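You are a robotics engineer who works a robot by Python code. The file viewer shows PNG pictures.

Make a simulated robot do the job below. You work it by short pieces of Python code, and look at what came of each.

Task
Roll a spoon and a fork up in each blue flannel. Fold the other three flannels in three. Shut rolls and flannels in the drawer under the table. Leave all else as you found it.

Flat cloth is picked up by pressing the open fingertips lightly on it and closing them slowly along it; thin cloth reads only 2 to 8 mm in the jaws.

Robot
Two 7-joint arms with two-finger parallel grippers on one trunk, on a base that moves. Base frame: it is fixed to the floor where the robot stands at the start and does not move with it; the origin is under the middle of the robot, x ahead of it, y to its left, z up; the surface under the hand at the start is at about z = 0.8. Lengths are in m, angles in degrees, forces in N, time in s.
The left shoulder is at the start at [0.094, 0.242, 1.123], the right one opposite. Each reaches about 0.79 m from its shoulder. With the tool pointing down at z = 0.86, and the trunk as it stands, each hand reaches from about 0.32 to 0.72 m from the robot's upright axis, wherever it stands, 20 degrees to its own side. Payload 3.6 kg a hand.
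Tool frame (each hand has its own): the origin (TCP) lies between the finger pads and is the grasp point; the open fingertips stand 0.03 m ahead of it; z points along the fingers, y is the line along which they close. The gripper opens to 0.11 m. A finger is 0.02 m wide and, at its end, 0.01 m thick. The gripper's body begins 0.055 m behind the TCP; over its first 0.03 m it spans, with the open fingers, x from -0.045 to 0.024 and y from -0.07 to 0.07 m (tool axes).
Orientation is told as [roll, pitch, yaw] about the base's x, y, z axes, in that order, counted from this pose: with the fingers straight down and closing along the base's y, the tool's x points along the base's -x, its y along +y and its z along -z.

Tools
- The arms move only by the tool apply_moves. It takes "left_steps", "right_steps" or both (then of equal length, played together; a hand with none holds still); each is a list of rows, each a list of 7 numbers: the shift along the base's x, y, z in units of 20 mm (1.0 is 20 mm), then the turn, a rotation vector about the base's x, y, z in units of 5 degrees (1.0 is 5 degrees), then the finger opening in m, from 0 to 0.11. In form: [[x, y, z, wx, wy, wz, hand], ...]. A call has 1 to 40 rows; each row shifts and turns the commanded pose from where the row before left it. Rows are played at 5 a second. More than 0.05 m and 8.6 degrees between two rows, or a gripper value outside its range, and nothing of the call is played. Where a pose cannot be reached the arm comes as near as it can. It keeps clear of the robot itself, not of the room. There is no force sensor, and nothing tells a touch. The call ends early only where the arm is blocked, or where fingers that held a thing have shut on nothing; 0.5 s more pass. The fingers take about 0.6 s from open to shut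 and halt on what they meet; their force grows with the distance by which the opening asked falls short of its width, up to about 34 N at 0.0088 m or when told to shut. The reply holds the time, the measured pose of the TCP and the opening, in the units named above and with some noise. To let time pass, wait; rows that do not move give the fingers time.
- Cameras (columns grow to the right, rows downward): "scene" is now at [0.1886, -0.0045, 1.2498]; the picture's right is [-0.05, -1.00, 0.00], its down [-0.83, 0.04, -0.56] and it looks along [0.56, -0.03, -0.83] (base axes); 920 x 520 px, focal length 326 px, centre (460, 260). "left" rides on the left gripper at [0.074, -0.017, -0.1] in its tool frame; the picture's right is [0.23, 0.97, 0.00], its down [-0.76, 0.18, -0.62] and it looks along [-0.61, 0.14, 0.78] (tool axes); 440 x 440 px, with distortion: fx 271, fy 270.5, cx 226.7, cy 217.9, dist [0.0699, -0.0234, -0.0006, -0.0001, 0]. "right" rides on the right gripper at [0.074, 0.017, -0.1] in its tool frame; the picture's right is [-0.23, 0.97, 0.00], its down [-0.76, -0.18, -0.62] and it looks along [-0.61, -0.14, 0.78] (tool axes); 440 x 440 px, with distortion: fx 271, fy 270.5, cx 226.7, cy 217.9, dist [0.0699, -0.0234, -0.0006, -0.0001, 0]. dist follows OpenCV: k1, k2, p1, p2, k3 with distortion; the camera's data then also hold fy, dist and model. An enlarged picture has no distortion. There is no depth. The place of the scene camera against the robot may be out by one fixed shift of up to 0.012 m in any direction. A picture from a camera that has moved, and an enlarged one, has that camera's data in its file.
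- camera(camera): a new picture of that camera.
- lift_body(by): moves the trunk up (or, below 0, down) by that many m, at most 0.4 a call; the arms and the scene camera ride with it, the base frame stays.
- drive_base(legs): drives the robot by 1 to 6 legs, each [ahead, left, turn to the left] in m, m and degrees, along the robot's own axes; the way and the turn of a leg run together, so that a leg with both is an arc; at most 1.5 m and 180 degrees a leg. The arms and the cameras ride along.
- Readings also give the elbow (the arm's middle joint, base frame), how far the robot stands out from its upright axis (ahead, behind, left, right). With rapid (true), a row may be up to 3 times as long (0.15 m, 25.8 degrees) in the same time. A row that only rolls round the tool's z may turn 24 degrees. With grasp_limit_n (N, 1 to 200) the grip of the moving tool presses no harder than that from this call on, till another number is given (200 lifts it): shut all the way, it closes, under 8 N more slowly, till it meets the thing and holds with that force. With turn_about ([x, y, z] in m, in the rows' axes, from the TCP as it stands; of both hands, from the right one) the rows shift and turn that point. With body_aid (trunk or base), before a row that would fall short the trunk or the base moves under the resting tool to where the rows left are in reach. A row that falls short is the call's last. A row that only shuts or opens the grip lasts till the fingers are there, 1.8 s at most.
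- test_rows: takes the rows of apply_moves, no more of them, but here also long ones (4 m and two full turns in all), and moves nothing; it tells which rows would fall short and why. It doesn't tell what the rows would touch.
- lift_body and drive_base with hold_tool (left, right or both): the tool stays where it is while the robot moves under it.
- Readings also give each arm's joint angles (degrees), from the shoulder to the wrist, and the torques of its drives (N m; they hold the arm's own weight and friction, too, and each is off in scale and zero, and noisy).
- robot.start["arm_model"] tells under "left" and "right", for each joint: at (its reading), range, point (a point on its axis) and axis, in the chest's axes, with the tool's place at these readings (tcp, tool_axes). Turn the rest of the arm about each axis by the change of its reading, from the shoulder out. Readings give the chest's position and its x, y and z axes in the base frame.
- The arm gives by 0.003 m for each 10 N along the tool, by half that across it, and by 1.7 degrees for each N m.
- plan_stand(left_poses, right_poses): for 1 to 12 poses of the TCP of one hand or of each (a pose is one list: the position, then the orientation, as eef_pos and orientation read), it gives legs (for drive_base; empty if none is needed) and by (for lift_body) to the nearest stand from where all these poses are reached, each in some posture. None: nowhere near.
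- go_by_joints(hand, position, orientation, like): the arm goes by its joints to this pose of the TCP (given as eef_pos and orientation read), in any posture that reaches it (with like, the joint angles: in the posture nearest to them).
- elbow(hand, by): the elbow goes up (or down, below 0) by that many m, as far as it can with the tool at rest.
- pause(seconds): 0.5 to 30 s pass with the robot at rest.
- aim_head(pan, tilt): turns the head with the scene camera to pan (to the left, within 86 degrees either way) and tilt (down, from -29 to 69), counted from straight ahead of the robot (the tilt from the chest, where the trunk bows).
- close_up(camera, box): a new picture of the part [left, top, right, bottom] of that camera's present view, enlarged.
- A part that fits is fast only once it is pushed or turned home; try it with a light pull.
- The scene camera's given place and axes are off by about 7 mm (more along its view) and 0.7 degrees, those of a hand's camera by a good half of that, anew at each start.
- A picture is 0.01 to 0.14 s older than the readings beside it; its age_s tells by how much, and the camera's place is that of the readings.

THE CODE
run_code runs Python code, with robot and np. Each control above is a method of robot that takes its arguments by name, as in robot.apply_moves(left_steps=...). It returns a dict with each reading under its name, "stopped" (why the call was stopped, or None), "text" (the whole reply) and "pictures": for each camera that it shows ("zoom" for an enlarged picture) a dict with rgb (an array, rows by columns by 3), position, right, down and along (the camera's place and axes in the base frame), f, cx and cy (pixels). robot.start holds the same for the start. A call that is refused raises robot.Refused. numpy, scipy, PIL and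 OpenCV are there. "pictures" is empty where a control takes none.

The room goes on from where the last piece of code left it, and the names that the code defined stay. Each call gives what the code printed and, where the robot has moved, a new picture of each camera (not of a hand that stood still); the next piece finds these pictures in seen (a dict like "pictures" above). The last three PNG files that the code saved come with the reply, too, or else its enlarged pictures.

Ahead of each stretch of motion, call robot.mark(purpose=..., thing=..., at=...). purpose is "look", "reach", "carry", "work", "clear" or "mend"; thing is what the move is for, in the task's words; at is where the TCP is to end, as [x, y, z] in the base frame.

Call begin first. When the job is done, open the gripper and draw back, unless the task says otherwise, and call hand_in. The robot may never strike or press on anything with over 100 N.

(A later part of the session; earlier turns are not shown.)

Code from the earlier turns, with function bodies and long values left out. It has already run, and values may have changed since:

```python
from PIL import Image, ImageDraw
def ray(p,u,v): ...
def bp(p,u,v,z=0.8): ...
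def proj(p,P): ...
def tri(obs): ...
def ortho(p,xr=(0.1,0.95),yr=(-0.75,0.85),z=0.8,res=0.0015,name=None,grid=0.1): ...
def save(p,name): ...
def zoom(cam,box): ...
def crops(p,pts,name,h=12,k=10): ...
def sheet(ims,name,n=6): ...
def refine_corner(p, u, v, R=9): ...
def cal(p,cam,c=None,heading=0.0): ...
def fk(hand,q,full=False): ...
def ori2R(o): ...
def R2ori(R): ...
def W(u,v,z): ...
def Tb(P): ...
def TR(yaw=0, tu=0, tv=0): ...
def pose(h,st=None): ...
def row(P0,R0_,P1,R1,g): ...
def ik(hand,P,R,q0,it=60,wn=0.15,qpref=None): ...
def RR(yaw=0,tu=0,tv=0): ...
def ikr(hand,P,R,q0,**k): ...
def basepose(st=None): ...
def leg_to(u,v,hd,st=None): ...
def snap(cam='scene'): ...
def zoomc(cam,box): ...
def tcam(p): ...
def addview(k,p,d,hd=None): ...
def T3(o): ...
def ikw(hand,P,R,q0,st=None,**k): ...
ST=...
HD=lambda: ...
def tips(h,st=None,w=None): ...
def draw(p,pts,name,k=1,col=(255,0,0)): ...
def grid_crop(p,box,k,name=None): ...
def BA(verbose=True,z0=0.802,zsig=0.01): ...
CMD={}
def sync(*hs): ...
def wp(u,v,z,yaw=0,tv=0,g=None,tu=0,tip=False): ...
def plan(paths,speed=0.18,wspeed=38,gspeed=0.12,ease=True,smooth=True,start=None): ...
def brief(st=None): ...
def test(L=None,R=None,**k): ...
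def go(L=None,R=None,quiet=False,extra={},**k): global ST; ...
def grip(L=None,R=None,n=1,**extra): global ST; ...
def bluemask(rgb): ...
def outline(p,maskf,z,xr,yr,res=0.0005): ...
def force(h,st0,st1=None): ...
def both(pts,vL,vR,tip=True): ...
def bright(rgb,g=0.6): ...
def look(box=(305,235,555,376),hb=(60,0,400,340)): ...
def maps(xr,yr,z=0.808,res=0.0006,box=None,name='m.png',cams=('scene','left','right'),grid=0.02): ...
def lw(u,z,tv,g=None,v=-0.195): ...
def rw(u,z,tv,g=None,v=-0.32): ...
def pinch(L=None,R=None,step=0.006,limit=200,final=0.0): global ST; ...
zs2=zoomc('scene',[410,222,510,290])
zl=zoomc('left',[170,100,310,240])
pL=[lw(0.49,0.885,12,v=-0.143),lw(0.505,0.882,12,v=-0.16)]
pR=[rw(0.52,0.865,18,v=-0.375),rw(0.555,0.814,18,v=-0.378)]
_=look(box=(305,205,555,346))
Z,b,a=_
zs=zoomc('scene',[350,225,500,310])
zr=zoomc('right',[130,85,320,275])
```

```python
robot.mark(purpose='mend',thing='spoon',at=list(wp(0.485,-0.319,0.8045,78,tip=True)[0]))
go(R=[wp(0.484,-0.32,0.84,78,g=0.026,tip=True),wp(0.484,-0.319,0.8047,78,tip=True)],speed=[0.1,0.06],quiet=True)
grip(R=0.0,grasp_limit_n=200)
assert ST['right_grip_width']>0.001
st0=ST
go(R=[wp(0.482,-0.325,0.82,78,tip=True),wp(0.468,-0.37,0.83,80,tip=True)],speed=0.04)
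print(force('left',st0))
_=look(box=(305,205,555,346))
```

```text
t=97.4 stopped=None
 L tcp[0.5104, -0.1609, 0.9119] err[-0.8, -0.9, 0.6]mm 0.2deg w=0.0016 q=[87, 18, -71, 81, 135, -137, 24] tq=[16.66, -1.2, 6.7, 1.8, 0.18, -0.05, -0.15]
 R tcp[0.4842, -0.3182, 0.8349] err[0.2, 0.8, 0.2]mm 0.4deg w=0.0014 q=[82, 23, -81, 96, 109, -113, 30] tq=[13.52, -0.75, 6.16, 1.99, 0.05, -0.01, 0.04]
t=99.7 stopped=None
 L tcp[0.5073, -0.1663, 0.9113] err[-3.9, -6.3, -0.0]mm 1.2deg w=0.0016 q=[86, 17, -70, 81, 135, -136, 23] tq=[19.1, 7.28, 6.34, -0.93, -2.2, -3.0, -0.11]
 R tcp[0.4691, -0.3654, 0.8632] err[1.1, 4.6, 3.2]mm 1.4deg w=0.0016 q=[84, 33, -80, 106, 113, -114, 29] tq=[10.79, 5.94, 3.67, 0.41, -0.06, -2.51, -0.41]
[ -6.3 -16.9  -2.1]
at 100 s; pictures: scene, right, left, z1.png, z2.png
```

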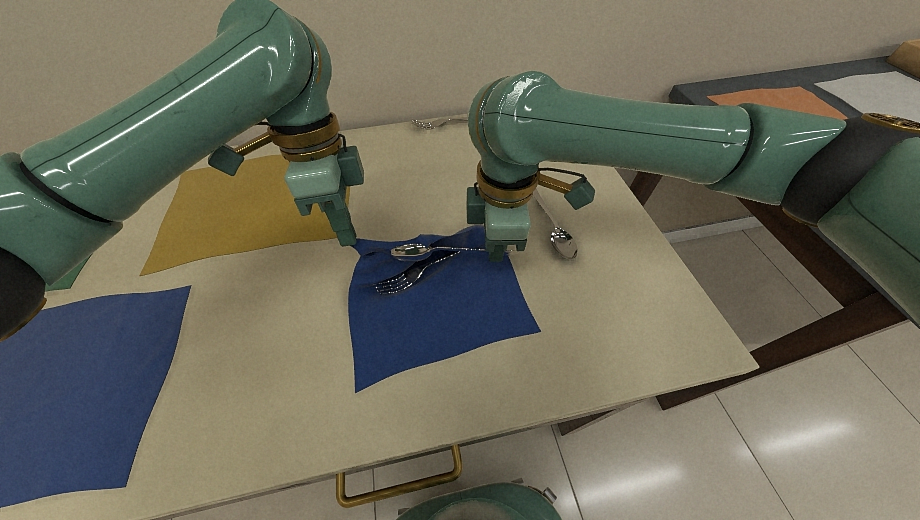

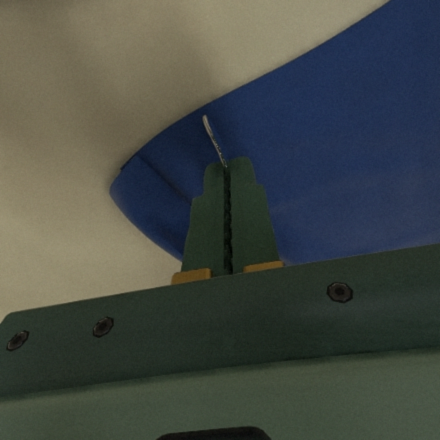

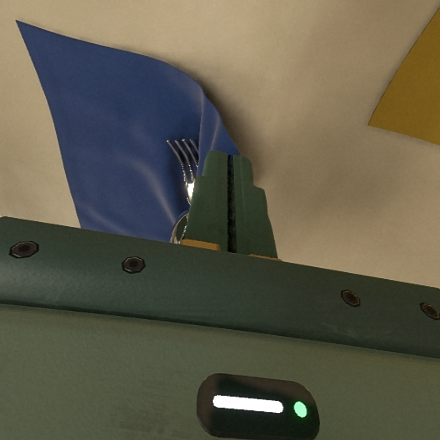

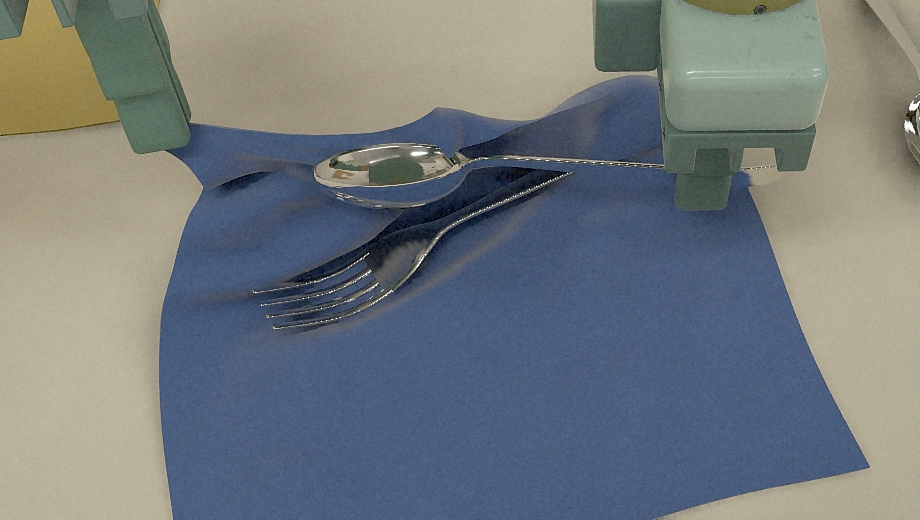

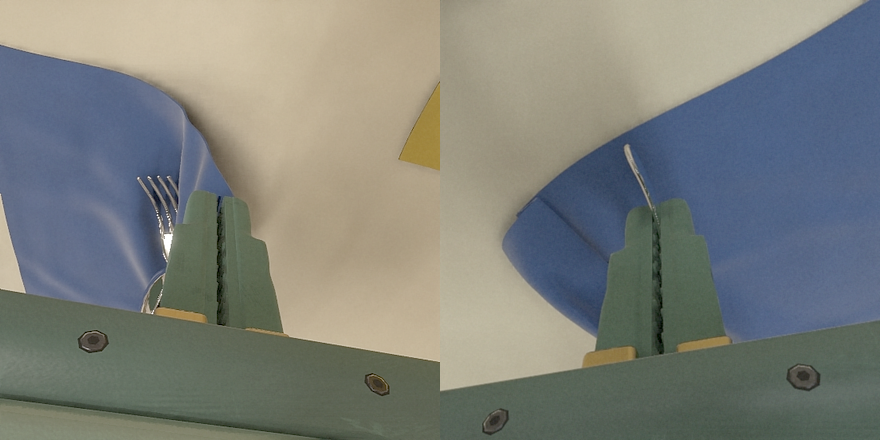

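```python
zs=zoomc('scene',[370,225,460,280]);Image.fromarray(bright(zs['rgb'],0.45)).save('z1.png')
zl=zoomc('left',[150,185,220,255]);Image.fromarray(bright(zl['rgb'],0.5)).save('z2.png')
```

```text
at 103 s; pictures: z1.png, z2.png
```

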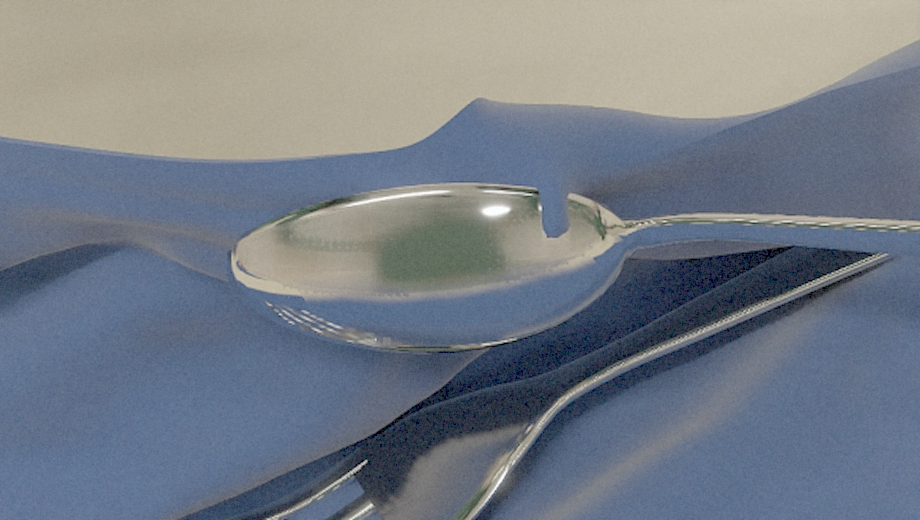

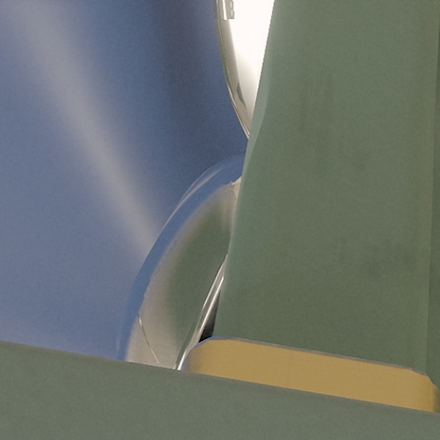

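```python
hook=Tb(bp(zs,553,215,0.852));print(hook,np.linalg.norm(hook-[0.507,-0.166,0.882]))
pL=[lw(0.503,0.912,8,v=-0.185),lw(0.498,0.936,5,v=-0.213)]
test(L=pL,speed=0.04);go(L=pL,speed=0.04)
print(force('left',st0))
_=look(box=(305,165,555,306))
```

```text
[ 0.491 -0.266  0.852] 0.10549445938510714
11 rows: every row is in reach
t=108.2 stopped=None
 L tcp[0.5003, -0.2136, 0.9668] err[-0.4, -0.6, 0.9]mm 0.3deg w=0.0016 q=[94, 12, -73, 84, 136, -134, 31] tq=[16.41, -1.29, 6.86, 0.95, 0.11, -0.11, -0.2]
 R tcp[0.4682, -0.3694, 0.8608] err[0.2, 0.6, 0.8]mm 0.4deg w=0.0014 q=[84, 34, -80, 106, 113, -114, 28] tq=[12.81, 0.35, 6.58, 1.69, 0.01, -0.03, 0.02]
[-0.8  0.1  0.3]
at 108 s; pictures: scene, right, left, z1.png, z2.png
```

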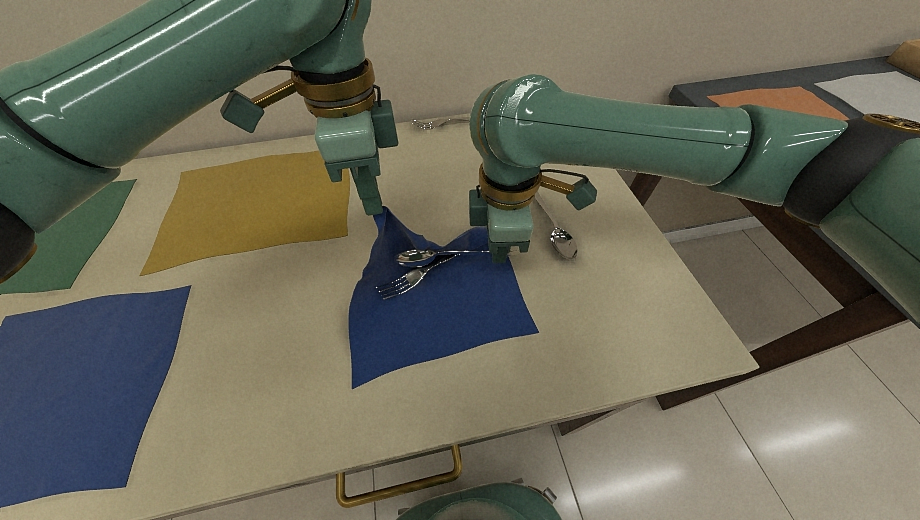

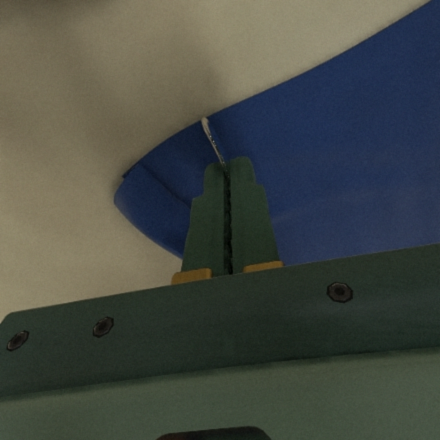

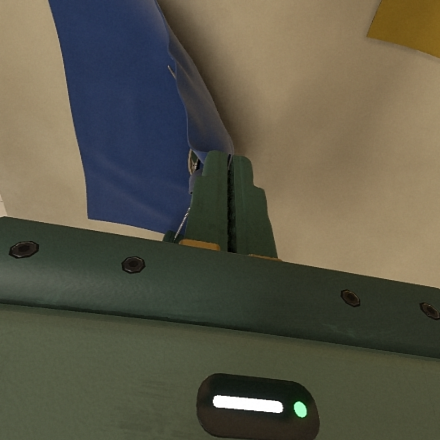

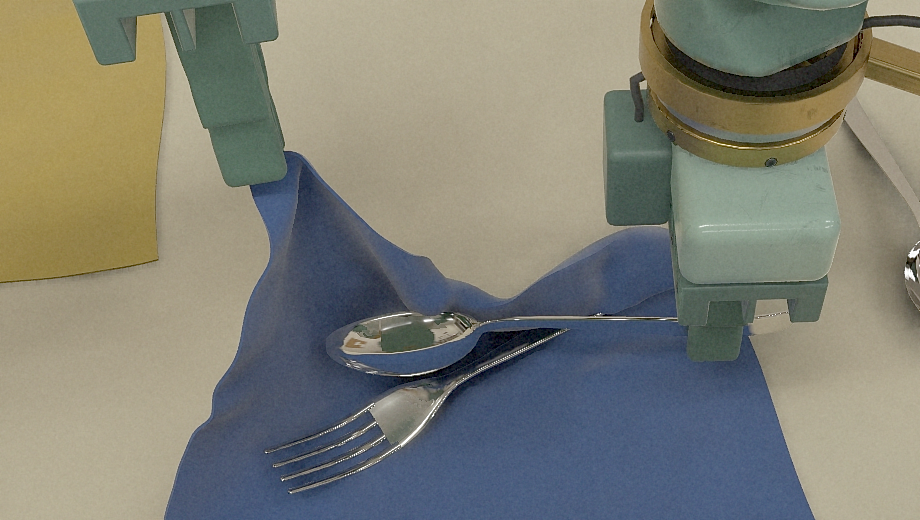

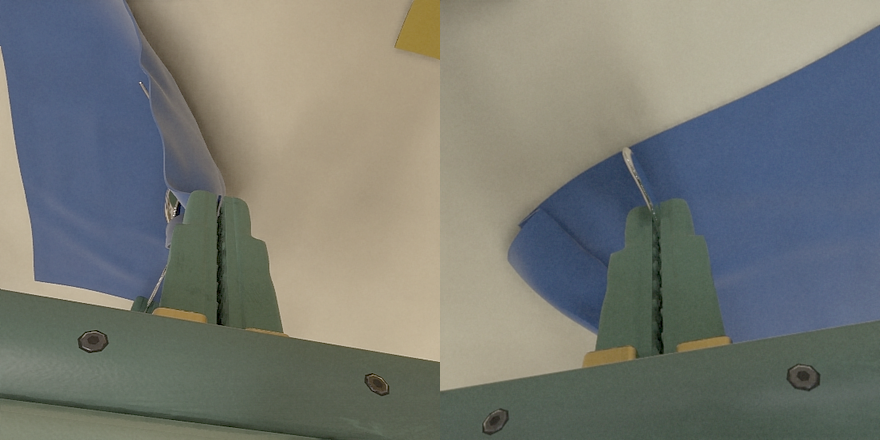

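```python
zs=zoomc('scene',[380,228,460,275]);Image.fromarray(bright(zs['rgb'],0.45)).save('z1.png')
zl=zoomc('left',[160,130,230,200]);Image.fromarray(bright(zl['rgb'],0.5)).save('z2.png')
```

```text
at 108 s; pictures: z1.png, z2.png
```

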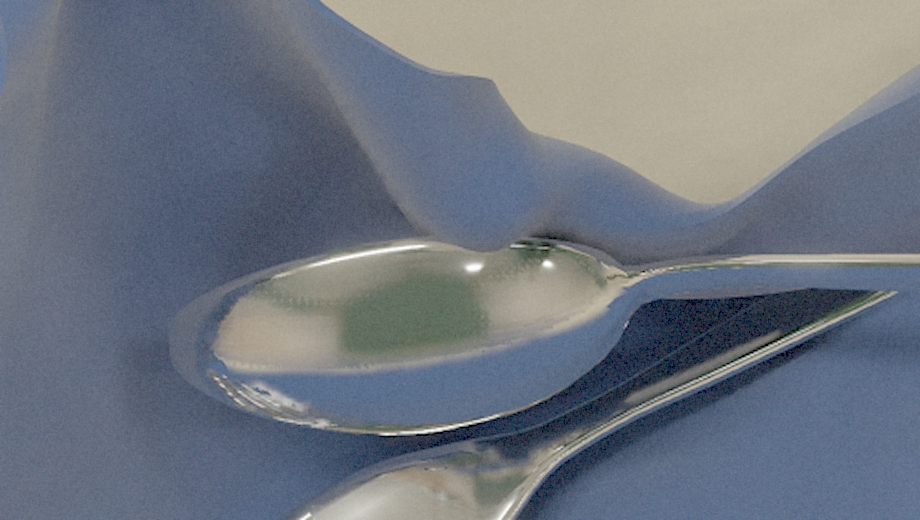

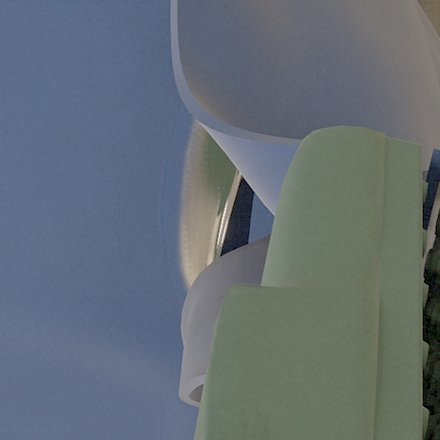

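```python
go(L=[lw(0.512,0.946,7,v=-0.213)],R=[wp(0.445,-0.37,0.833,82,tip=True)],speed=0.04)
print(force('left',st0))
_=look(box=(305,175,555,316))
```

```text
t=109.8 stopped=None
 L tcp[0.5152, -0.2142, 0.9765] err[-0.5, -1.2, 0.7]mm 0.2deg w=0.0016 q=[96, 10, -72, 78, 139, -138, 30] tq=[16.89, -1.3, 6.75, 1.4, 0.13, -0.05, -0.15]
 R tcp[0.4454, -0.3691, 0.8637] err[0.4, 0.9, 0.7]mm 0.2deg w=0.0014 q=[84, 35, -81, 112, 114, -115, 30] tq=[13.26, -0.07, 6.49, 1.73, 0.1, -0.07, 0.03]
[-0.6  0.3 -0.1]
at 110 s; pictures: scene, right, left, z1.png, z2.png
```

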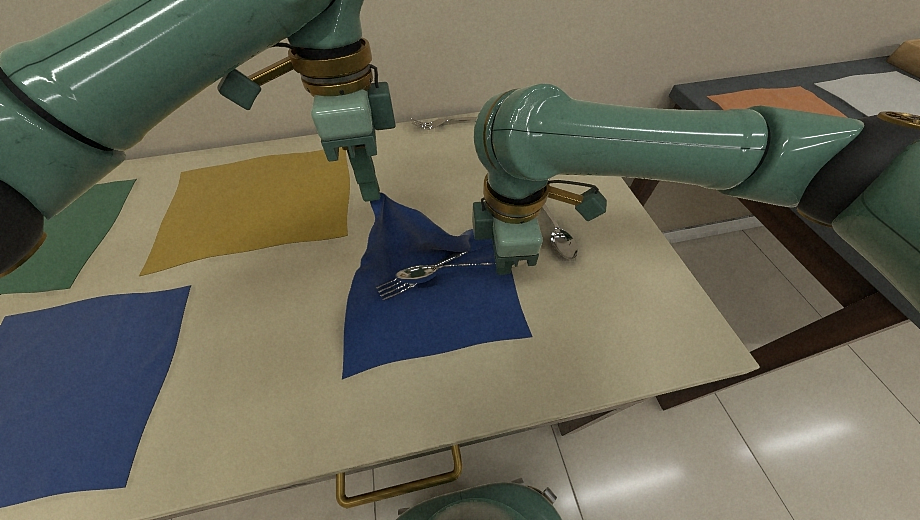

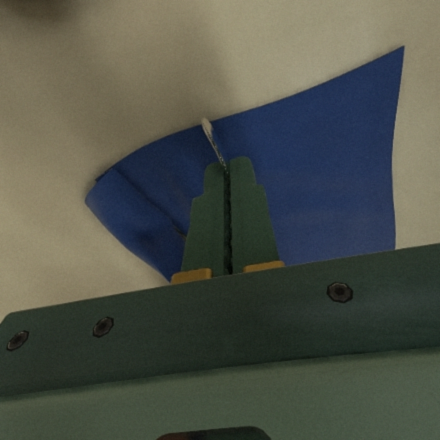

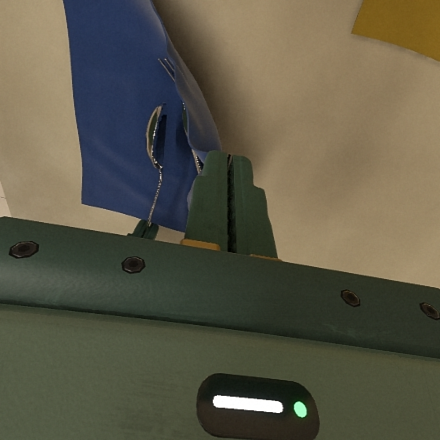

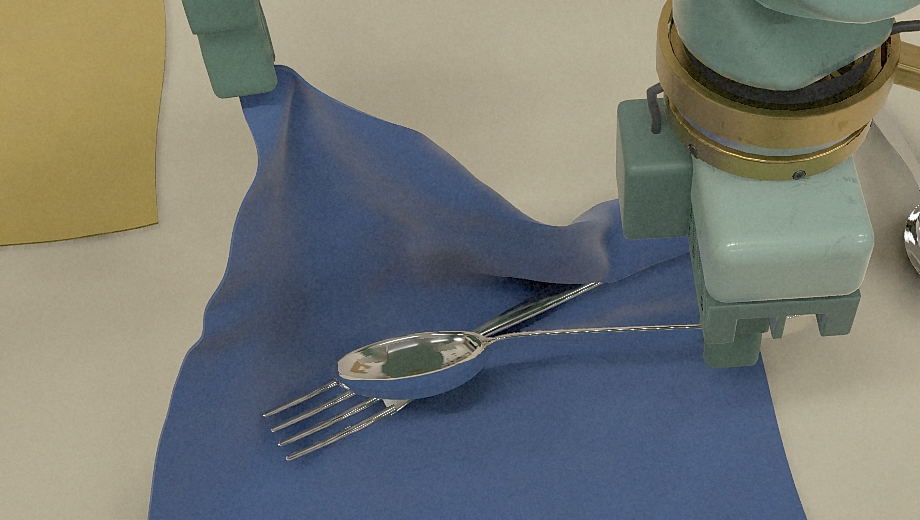

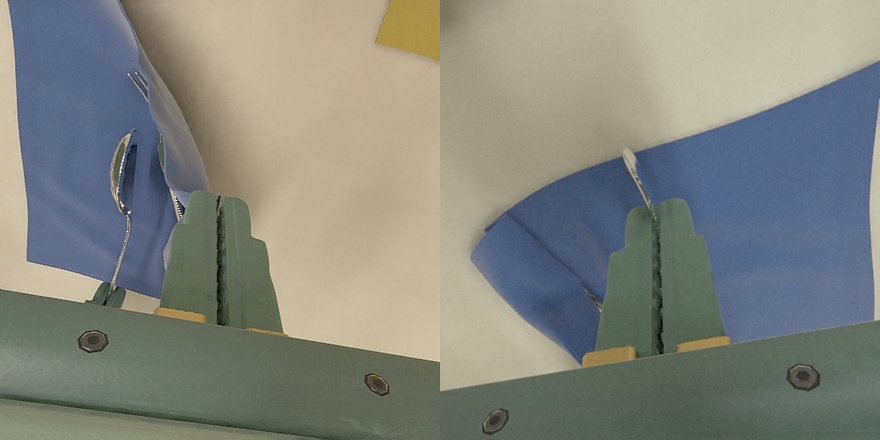

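```python
maps((0.30,0.66),(-0.50,-0.08),res=0.0005,z=0.804,cams=('scene',))
Z,b,a=_
print('bowl tip',T3([(b,133,130),(Z,338,368)]),'neck',T3([(b,129,213),(Z,490,339)]),'tine',T3([(b,128,74),(Z,289,459)]))
```

```text
bowl tip (array([ 0.449, -0.221,  0.858]), [array([0.3, 1.3]), array([-1.7,  1.2])]) neck (array([ 0.451, -0.279,  0.856]), [array([0.1, 0.4]), array([-0.6,  0.5])]) tine (array([ 0.434, -0.197,  0.827]), [array([-0.4, -1.6]), array([ 1.9, -1.3])])
at 110 s; pictures: m.png
```

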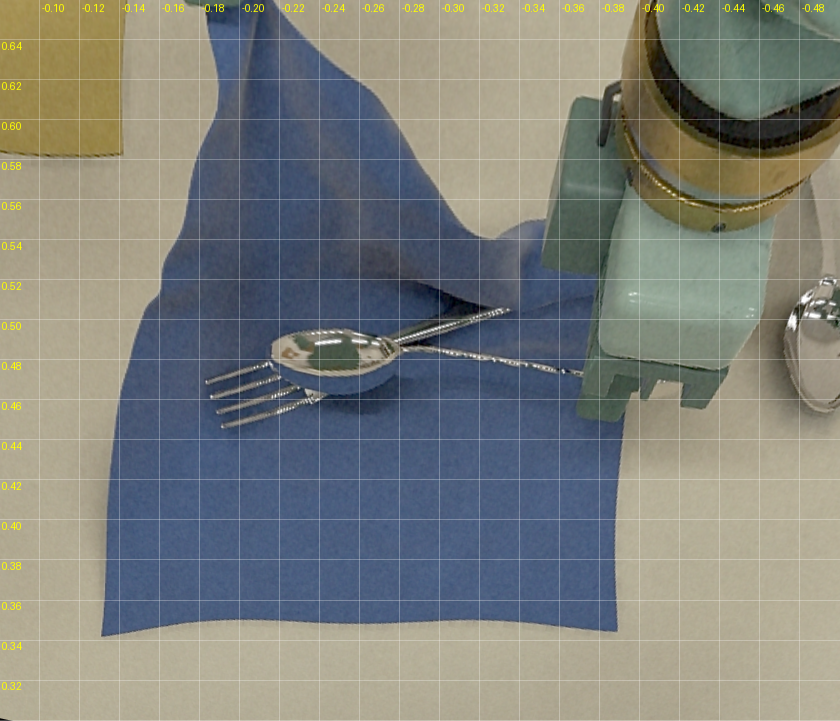

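```python
robot.mark(purpose='mend',thing='blue flannel and spoon',at=list(wp(0.402,-0.335,0.817,84,-48,tip=True)[0]))
pL=[lw(0.55,0.89,14,v=-0.18),lw(0.582,0.835,20,v=-0.162),lw(0.59,0.813,20,v=-0.16)]
pR=[wp(0.425,-0.355,0.84,83,-20,tip=True),wp(0.405,-0.338,0.83,84,-42,tip=True),wp(0.402,-0.335,0.817,84,-48,tip=True)]
test(L=pL,R=pR,speed=[0.08,0.08,0.04]);go(L=pL,R=pR,speed=[0.08,0.08,0.04])
_=look(box=(305,205,555,346))
```

```text
14 rows: left hand would fall short: row 12, 14 (row 12: the arm is stretched; short by 0.009 m and 0.0 degrees; the last pose is in reach with the trunk moved by -0.15 m; with body_aid the robot looks for a place from which the rows are in reach)
t=112.8 stopped=None
 L tcp[0.5933, -0.1611, 0.8586] err[-6.9, -1.1, 17.4]mm 0.3deg w=0.0016 q=[90, -10, -62, 13, 113, -130, -21] tq=[18.77, -2.11, 1.47, 2.74, 0.03, -0.15, -0.17]
 R tcp[0.3809, -0.3352, 0.8458] err[1.2, -0.2, 8.7]mm 2.9deg w=0.0014 q=[73, 30, -101, 140, 62, -137, 70] tq=[9.6, 0.25, 4.96, 3.76, -0.66, -0.45, -0.02]
at 113 s; pictures: scene, right, left, z1.png, z2.png
```

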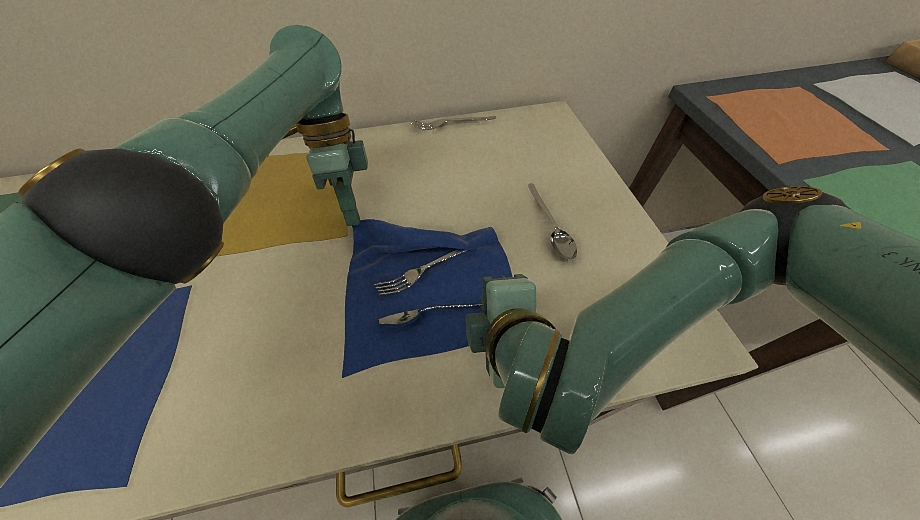

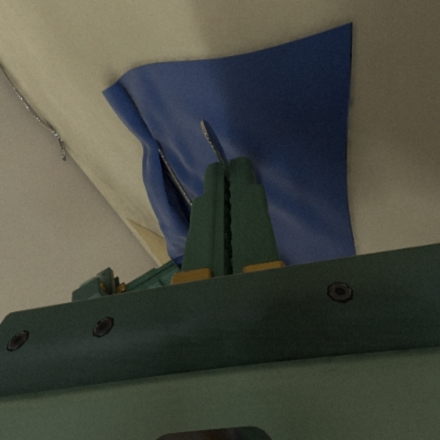

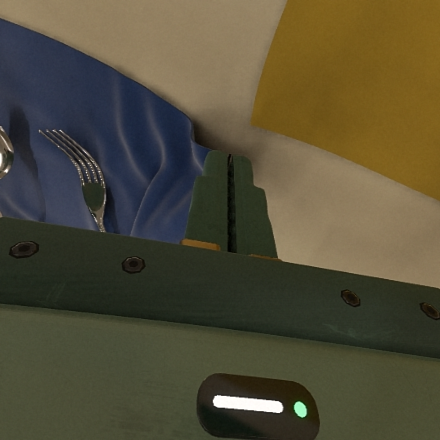

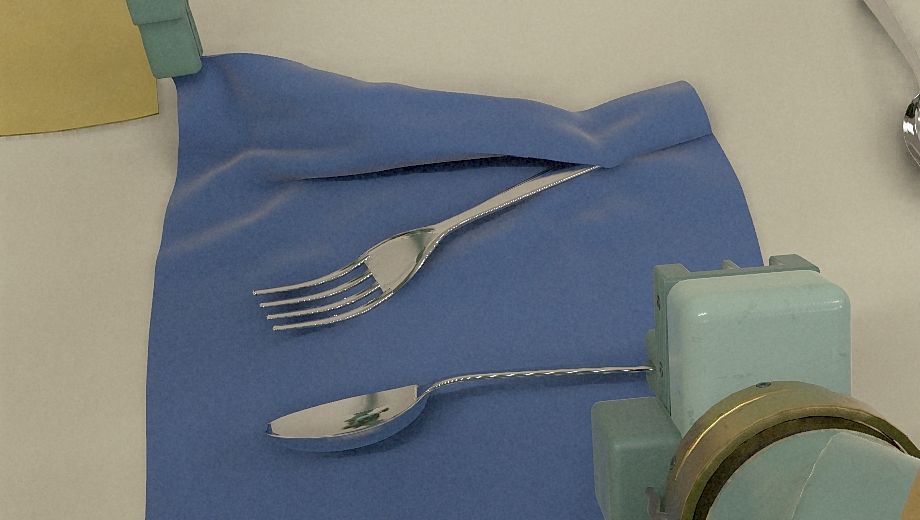

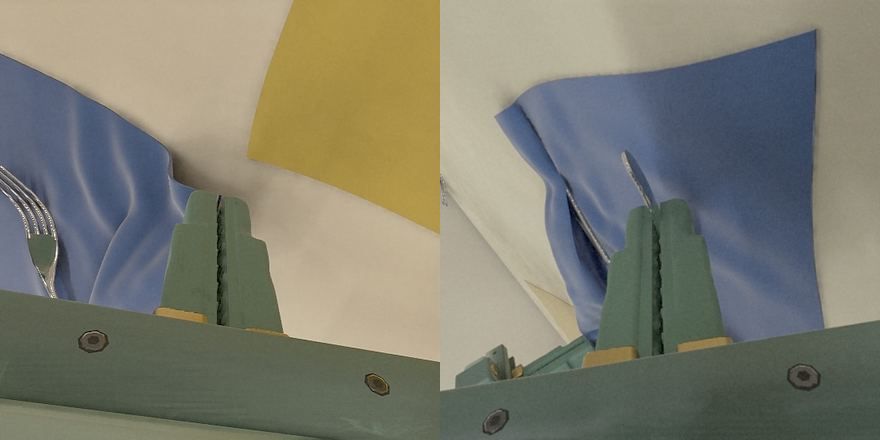

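```python
_go=go
def go(L=None,R=None,quiet=False,extra={},check=True,**k):
    if check:
        rows,_p=plan({h:p for h,p in(('left',L),('right',R)) if p},**k)
        t=robot.test_rows(**{h+'_steps':r[:40] for h,r in rows.items()})['text']
        if 'every row is in reach' not in t: raise RuntimeError(t)
    _go(L=L,R=R,quiet=quiet,extra=extra,**k)
    for h,p in(('left',L),('right',R)):
        if p and np.linalg.norm(pose(h)[0]-CMD[h][0])>0.008: print('OFF',h,ST['text'][-400:]);brief()
sync('left','right')
go(L=[lw(0.592,0.813,5,v=-0.16)],R=[wp(0.406,-0.335,0.817,84,-46,tip=True)],speed=0.04)
robot.mark(purpose='mend',thing='blue flannel and spoon',at=list(rw(0.53,0.87,0,v=-0.385)[0]))
pL=[lw(0.594,0.815,4,0.02,v=-0.16),lw(0.59,0.835,3,0.028,v=-0.16),lw(0.56,0.87,0,0.03,v=-0.17),lw(0.50,0.885,0,v=-0.19)]
pR=[wp(0.406,-0.335,0.821,84,-42,0.02,tip=True),wp(0.392,-0.337,0.84,84,-32,0.028,tip=True),wp(0.44,-0.36,0.88,87,-12,0.03,tip=True),rw(0.52,0.88,0,v=-0.385)]
go(L=pL,R=pR,speed=[0.02,0.06,0.12,0.12],gspeed=0.06)
_=look(box=(305,205,555,346))
```

```text
t=113.8 stopped=None
 L tcp[0.5947, -0.1599, 0.8435] err[0.0, 0.1, 0.6]mm 0.3deg w=0.0016 q=[80, 6, -61, 55, 104, -126, -4] tq=[17.22, -1.5, 4.88, 3.52, 0.11, -0.02, -0.14]
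 R tcp[0.3846, -0.3352, 0.8373] err[0.2, -0.2, -0.5]mm 0.1deg w=0.0014 q=[73, 30, -103, 138, 59, -134, 69] tq=[8.99, -0.45, 4.82, 3.93, -0.8, -0.5, 0.02]
t=116.5 stopped=None
 L tcp[0.4999, -0.19, 0.9153] err[-0.1, -0.0, 0.3]mm 0.3deg w=0.0297 q=[86, 17, -71, 92, 122, -131, 28] tq=[16.01, -1.79, 6.64, 1.46, 0.08, -0.06, -0.18]
 R tcp[0.5202, -0.3846, 0.9099] err[0.2, 0.4, -0.1]mm 0.2deg w=0.0292 q=[88, 31, -75, 95, 121, -122, 13] tq=[14.19, 0.49, 6.95, 1.29, -0.11, 0.02, 0.05]
at 117 s; pictures: scene, right, left, z1.png, z2.png
```

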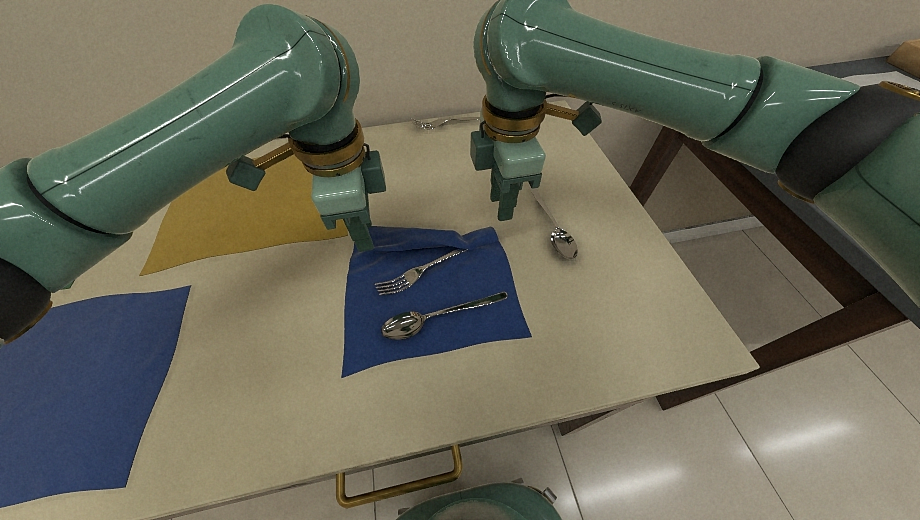

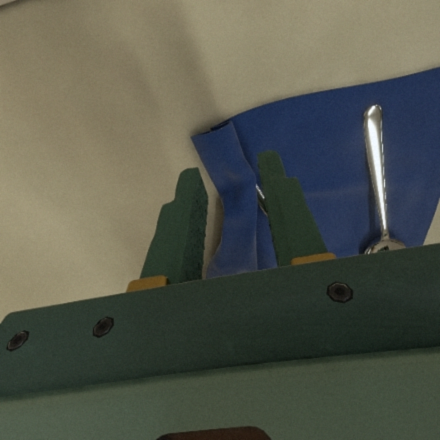

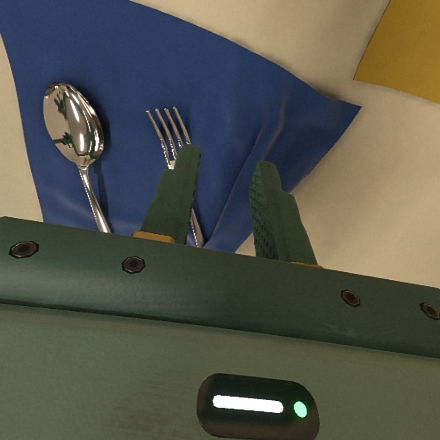

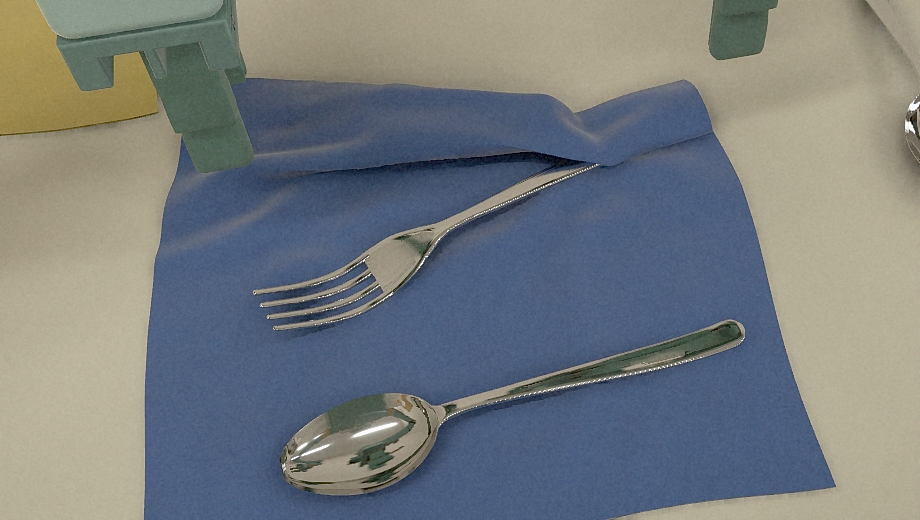

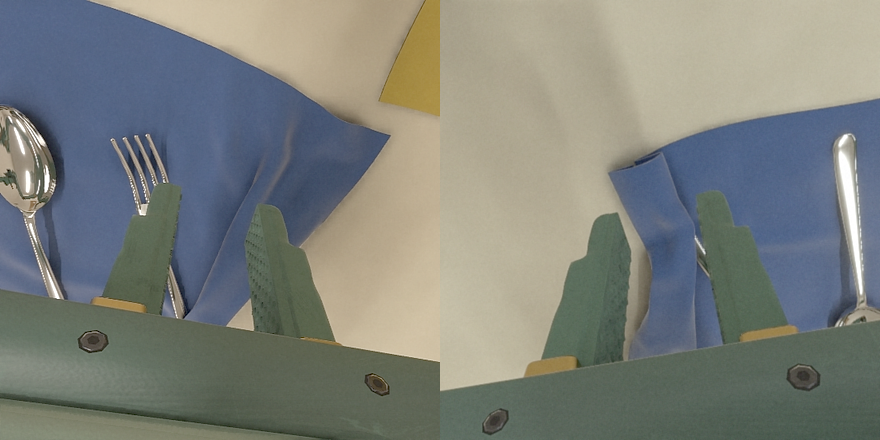

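```python
maps((0.42,0.62),(-0.43,-0.11),res=0.0004,z=0.808,cams=('scene','right'))
zr=zoomc('right',[175,100,275,200]);Image.fromarray(bright(zr['rgb'],0.45)).resize((880,880),Image.BICUBIC).save('z2.png')
Z,b,a=_
print('corner',T3([(a,169,171),(Z,686,80)]),'pleat front',T3([(a,223,153),(Z,711,132)]),'fork neck',T3([(b,158,250),(Z,437,234)]))
```

```text
corner (array([ 0.549, -0.384,  0.804]), [array([ 0.9, -1.5]), array([-1.5, -1.3])]) pleat front (array([ 0.517, -0.387,  0.804]), [array([ 0.8, -1.5]), array([-1.5, -1. ])]) fork neck (array([ 0.476, -0.259,  0.821]), [array([0.1, 0.3]), array([-0.1,  0.4])])
at 117 s; pictures: m.png, z2.png
```

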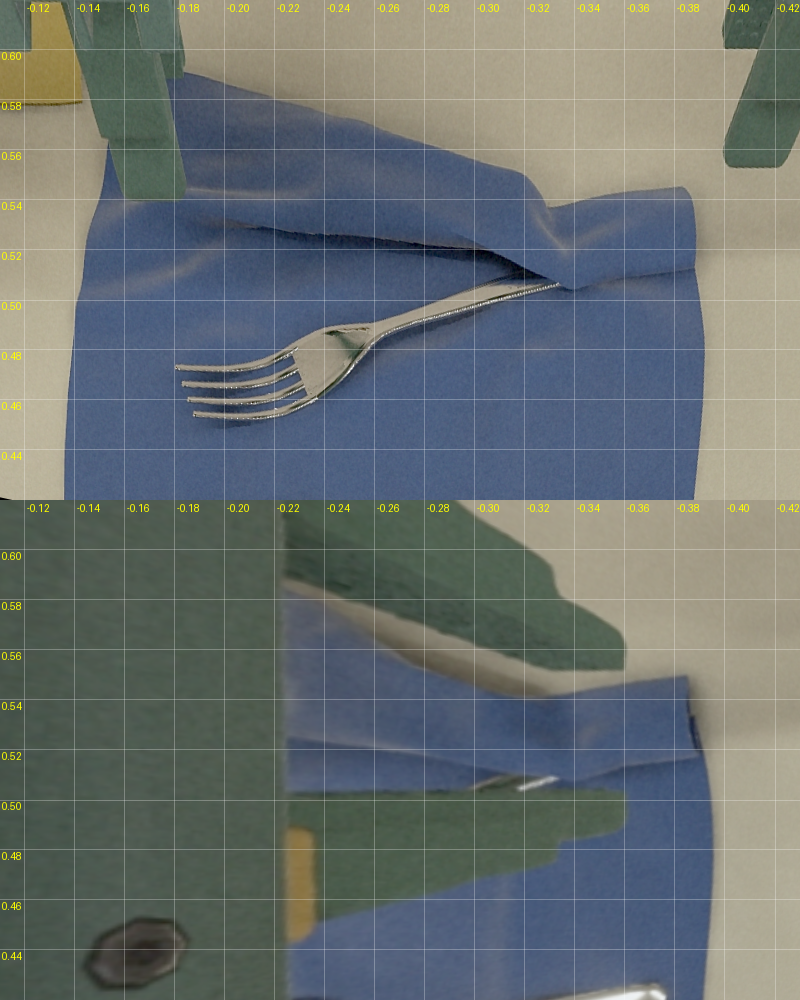

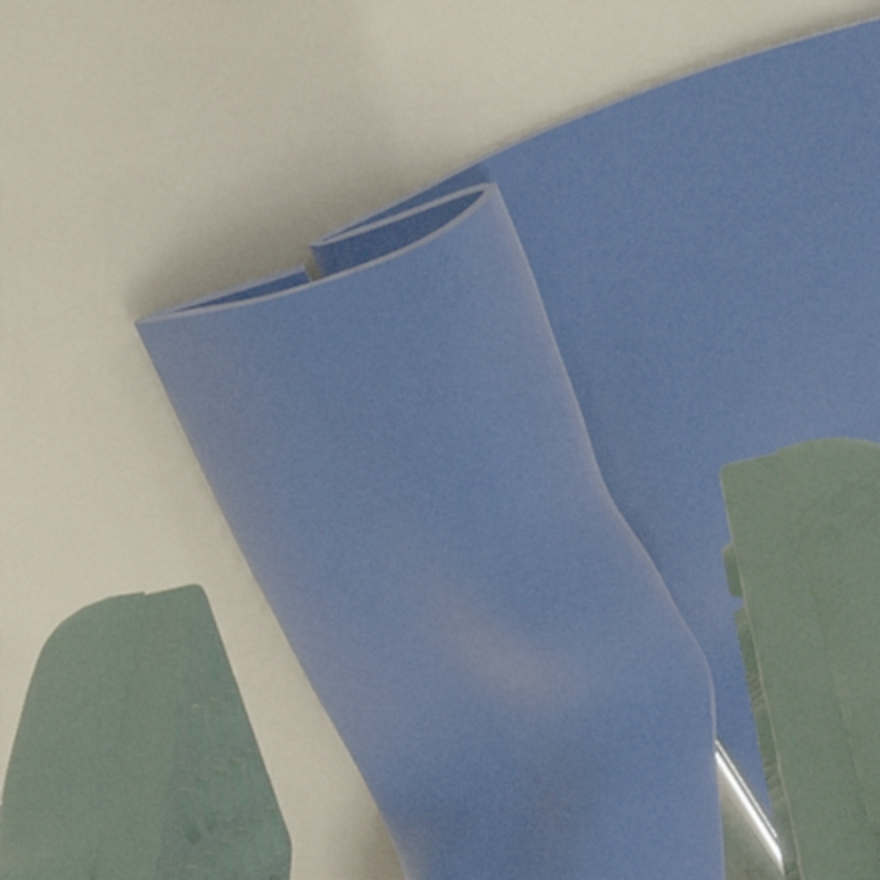

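```python
robot.mark(purpose='mend',thing='fork',at=list(wp(0.481,-0.272,0.808,-68,tip=True)[0]))
pR=[rw(0.546,0.84,0,0.02,v=-0.382),rw(0.546,0.8025,0,v=-0.382)]
pL=[lw(0.49,0.88,0,v=-0.2),lw(0.485,0.87,0,v=-0.21)]
go(L=pL,R=pR,speed=[0.1,0.06],quiet=True)
pinch(R=(0,0,0))
assert ST['right_grip_width']>0.001
go(R=[rw(0.555,0.825,3,v=-0.388),rw(0.578,0.83,6,v=-0.398)],speed=0.05)
_=look(box=(305,205,555,346))
```

```text
t=120.0 stopped=None
 L tcp[0.485, -0.2104, 0.9009] err[-0.0, -0.4, 0.9]mm 0.4deg w=0.0297 q=[83, 14, -72, 93, 120, -131, 31] tq=[15.37, -1.71, 6.73, 1.95, 0.01, -0.1, -0.18]
 R tcp[0.5458, -0.3815, 0.8333] err[-0.2, 0.5, 1.0]mm 0.3deg w=0.0018 q=[78, 26, -71, 84, 107, -116, 2] tq=[13.32, 0.27, 5.59, 2.14, -0.18, 0.07, 0.02]
t=121.8 stopped=None
 L tcp[0.4854, -0.2104, 0.9008] err[0.4, -0.4, 0.8]mm 0.4deg w=0.0297 q=[83, 14, -72, 93, 120, -131, 31] tq=[15.29, -1.65, 6.78, 1.83, 0.0, -0.09, -0.19]
 R tcp[0.5809, -0.398, 0.8598] err[-0.3, 0.0, -0.0]mm 0.5deg w=0.0018 q=[83, 22, -70, 68, 116, -122, -5] tq=[15.64, 0.44, 5.62, 2.48, -0.04, 0.03, 0.07]
at 122 s; pictures: scene, right, left, z1.png, z2.png
```

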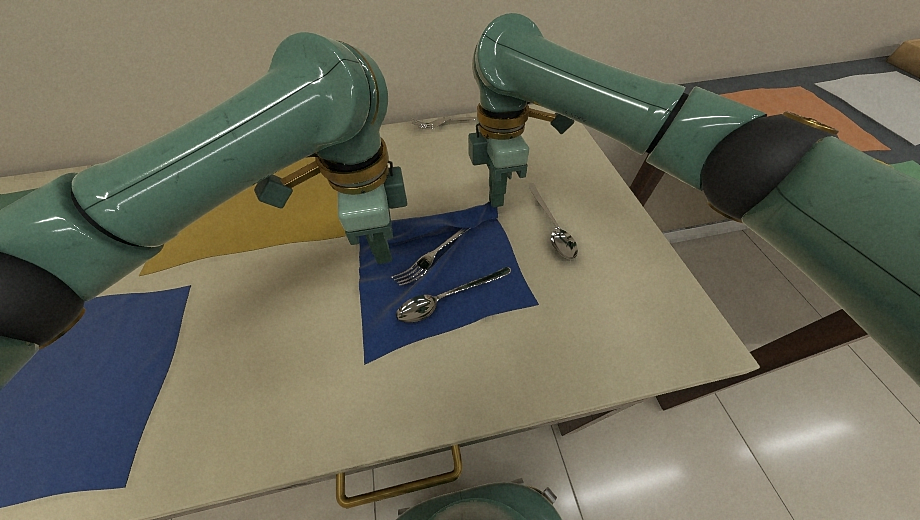

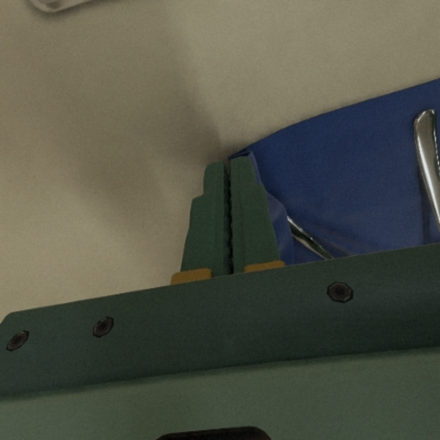

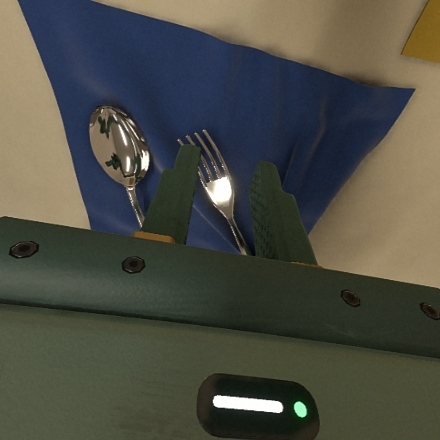

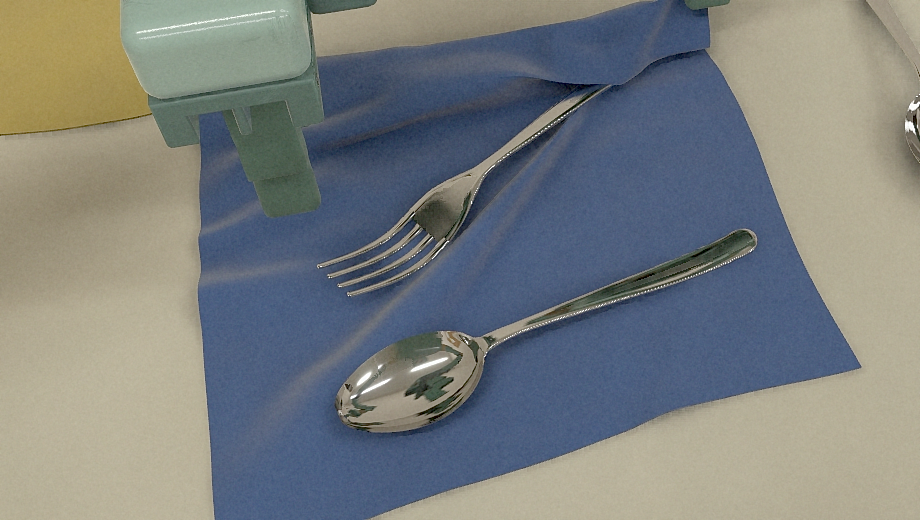

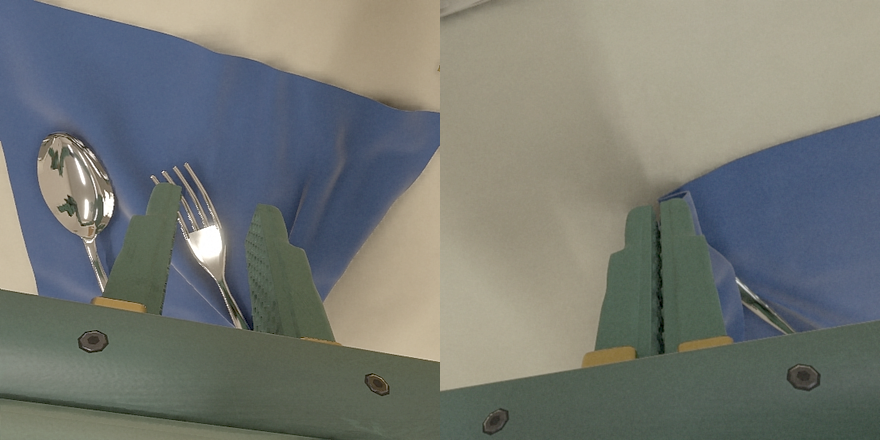

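```python
Z,b,a=_
zl=zoomc('left',[170,150,280,260]);zs=zoomc('scene',[385,215,495,295]);Image.fromarray(bright(zl['rgb'],0.5)).resize((880,880)).save('z2.png');Image.fromarray(bright(zs['rgb'],0.5)).save('z1.png')
print('neck',T3([(b,219,277),(Z,482,172)]),'root',T3([(b,203,230),(Z,430,226)]))
print('handle',Tb(bp(Z,590,93,0.812)),Tb(bp(a,305,290,0.812)),Tb(bp(b,240,325,0.815)))
```

```text
neck (array([ 0.504, -0.282,  0.82 ]), [array([0.7, 1. ]), array([-0.6,  1.7])]) root (array([ 0.487, -0.256,  0.81 ]), [array([0.9, 1.6]), array([-1.2,  2.3])])
handle [ 0.544 -0.338  0.812] [ 0.543 -0.337  0.812] [ 0.53  -0.325  0.815]
at 122 s; pictures: z2.png, z1.png
```

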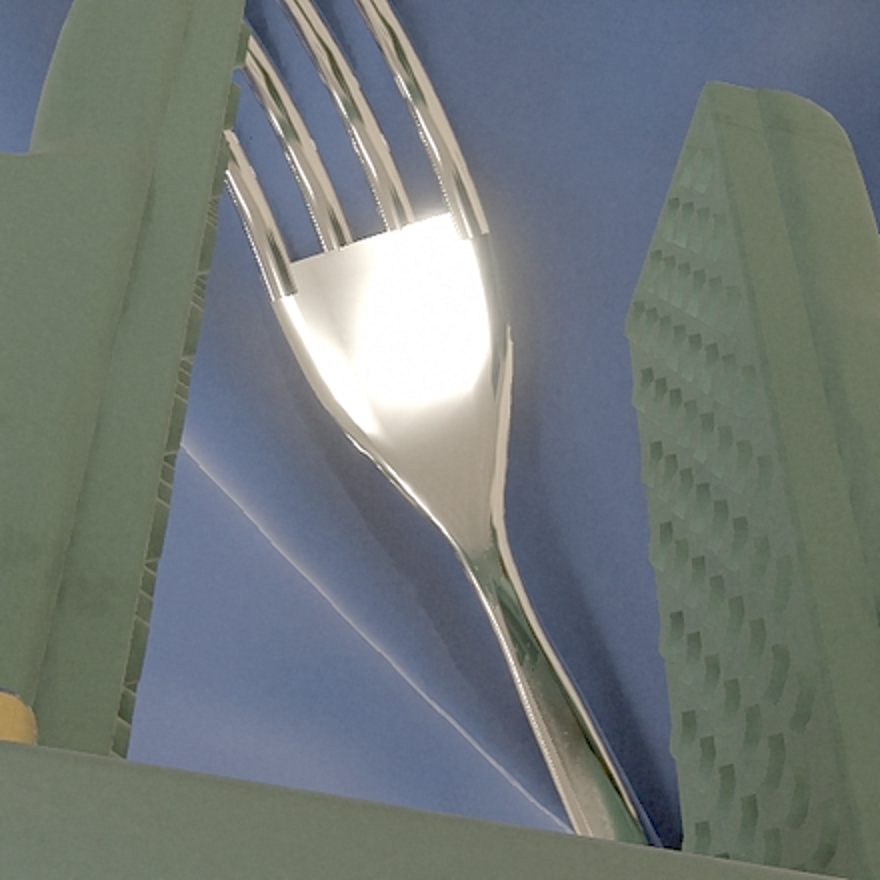

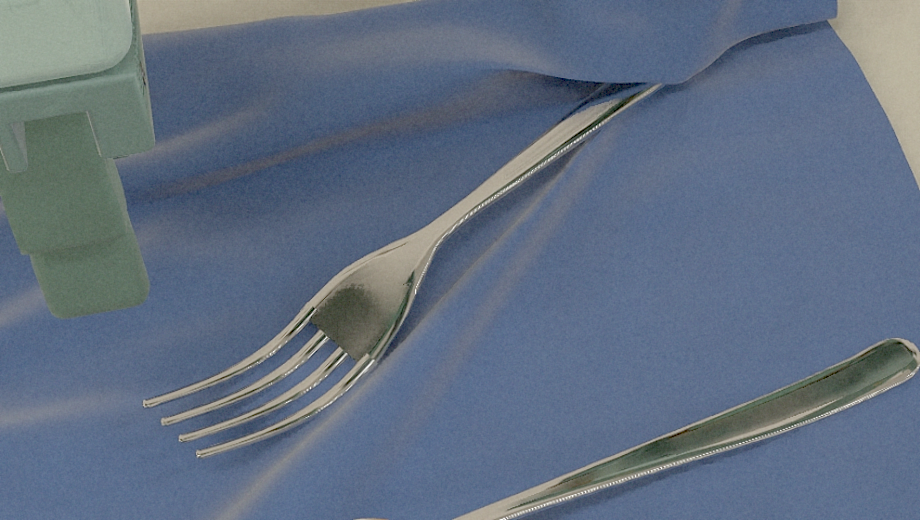

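```python
robot.mark(purpose='mend',thing='fork',at=list(wp(0.511,-0.293,0.812,-56,tip=True)[0]))
go(L=[wp(0.508,-0.288,0.845,-57,g=0.028,tip=True),wp(0.511,-0.293,0.8115,-56,tip=True)],speed=[0.1,0.06],quiet=True)
grip(L=0.0)
assert ST['left_grip_width']>0.002
st0=ST
d=np.array([-0.56,0.83])
go(L=[wp(0.511+d[0]*0.028,-0.293+d[1]*0.028,0.82,-56,tip=True)],speed=0.025)
print(force('left',st0),force('right',st0))
_=look(box=(335,190,555,314))
```

```text
t=124.6 stopped=None
 L tcp[0.5113, -0.293, 0.8419] err[0.3, -0.0, 0.4]mm 0.4deg w=0.006 q=[81, -2, -76, 69, 104, -118, 51] tq=[15.87, -2.93, 5.93, 2.72, 0.02, -0.1, -0.17]
 R tcp[0.5805, -0.398, 0.8595] err[-0.6, -0.0, -0.3]mm 0.5deg w=0.0018 q=[83, 22, -70, 68, 116, -122, -5] tq=[16.53, -0.06, 6.0, 2.16, 0.02, -0.03, 0.02]
t=126.4 stopped=None
 L tcp[0.4957, -0.2697, 0.8503] err[0.4, 0.1, 0.3]mm 0.3deg w=0.006 q=[81, 4, -76, 79, 108, -120, 56] tq=[16.02, -3.17, 6.18, 2.71, 0.09, -0.23, -0.11]
 R tcp[0.5807, -0.3981, 0.8595] err[-0.4, -0.1, -0.3]mm 0.5deg w=0.0018 q=[83, 22, -70, 68, 116, -122, -5] tq=[16.37, 0.18, 5.67, 2.41, 0.01, -0.07, 0.0]
[ 0.7 -0.9 -1.2] [0.4 0.2 0.3]
at 126 s; pictures: scene, left, z1.png, z2.png
```

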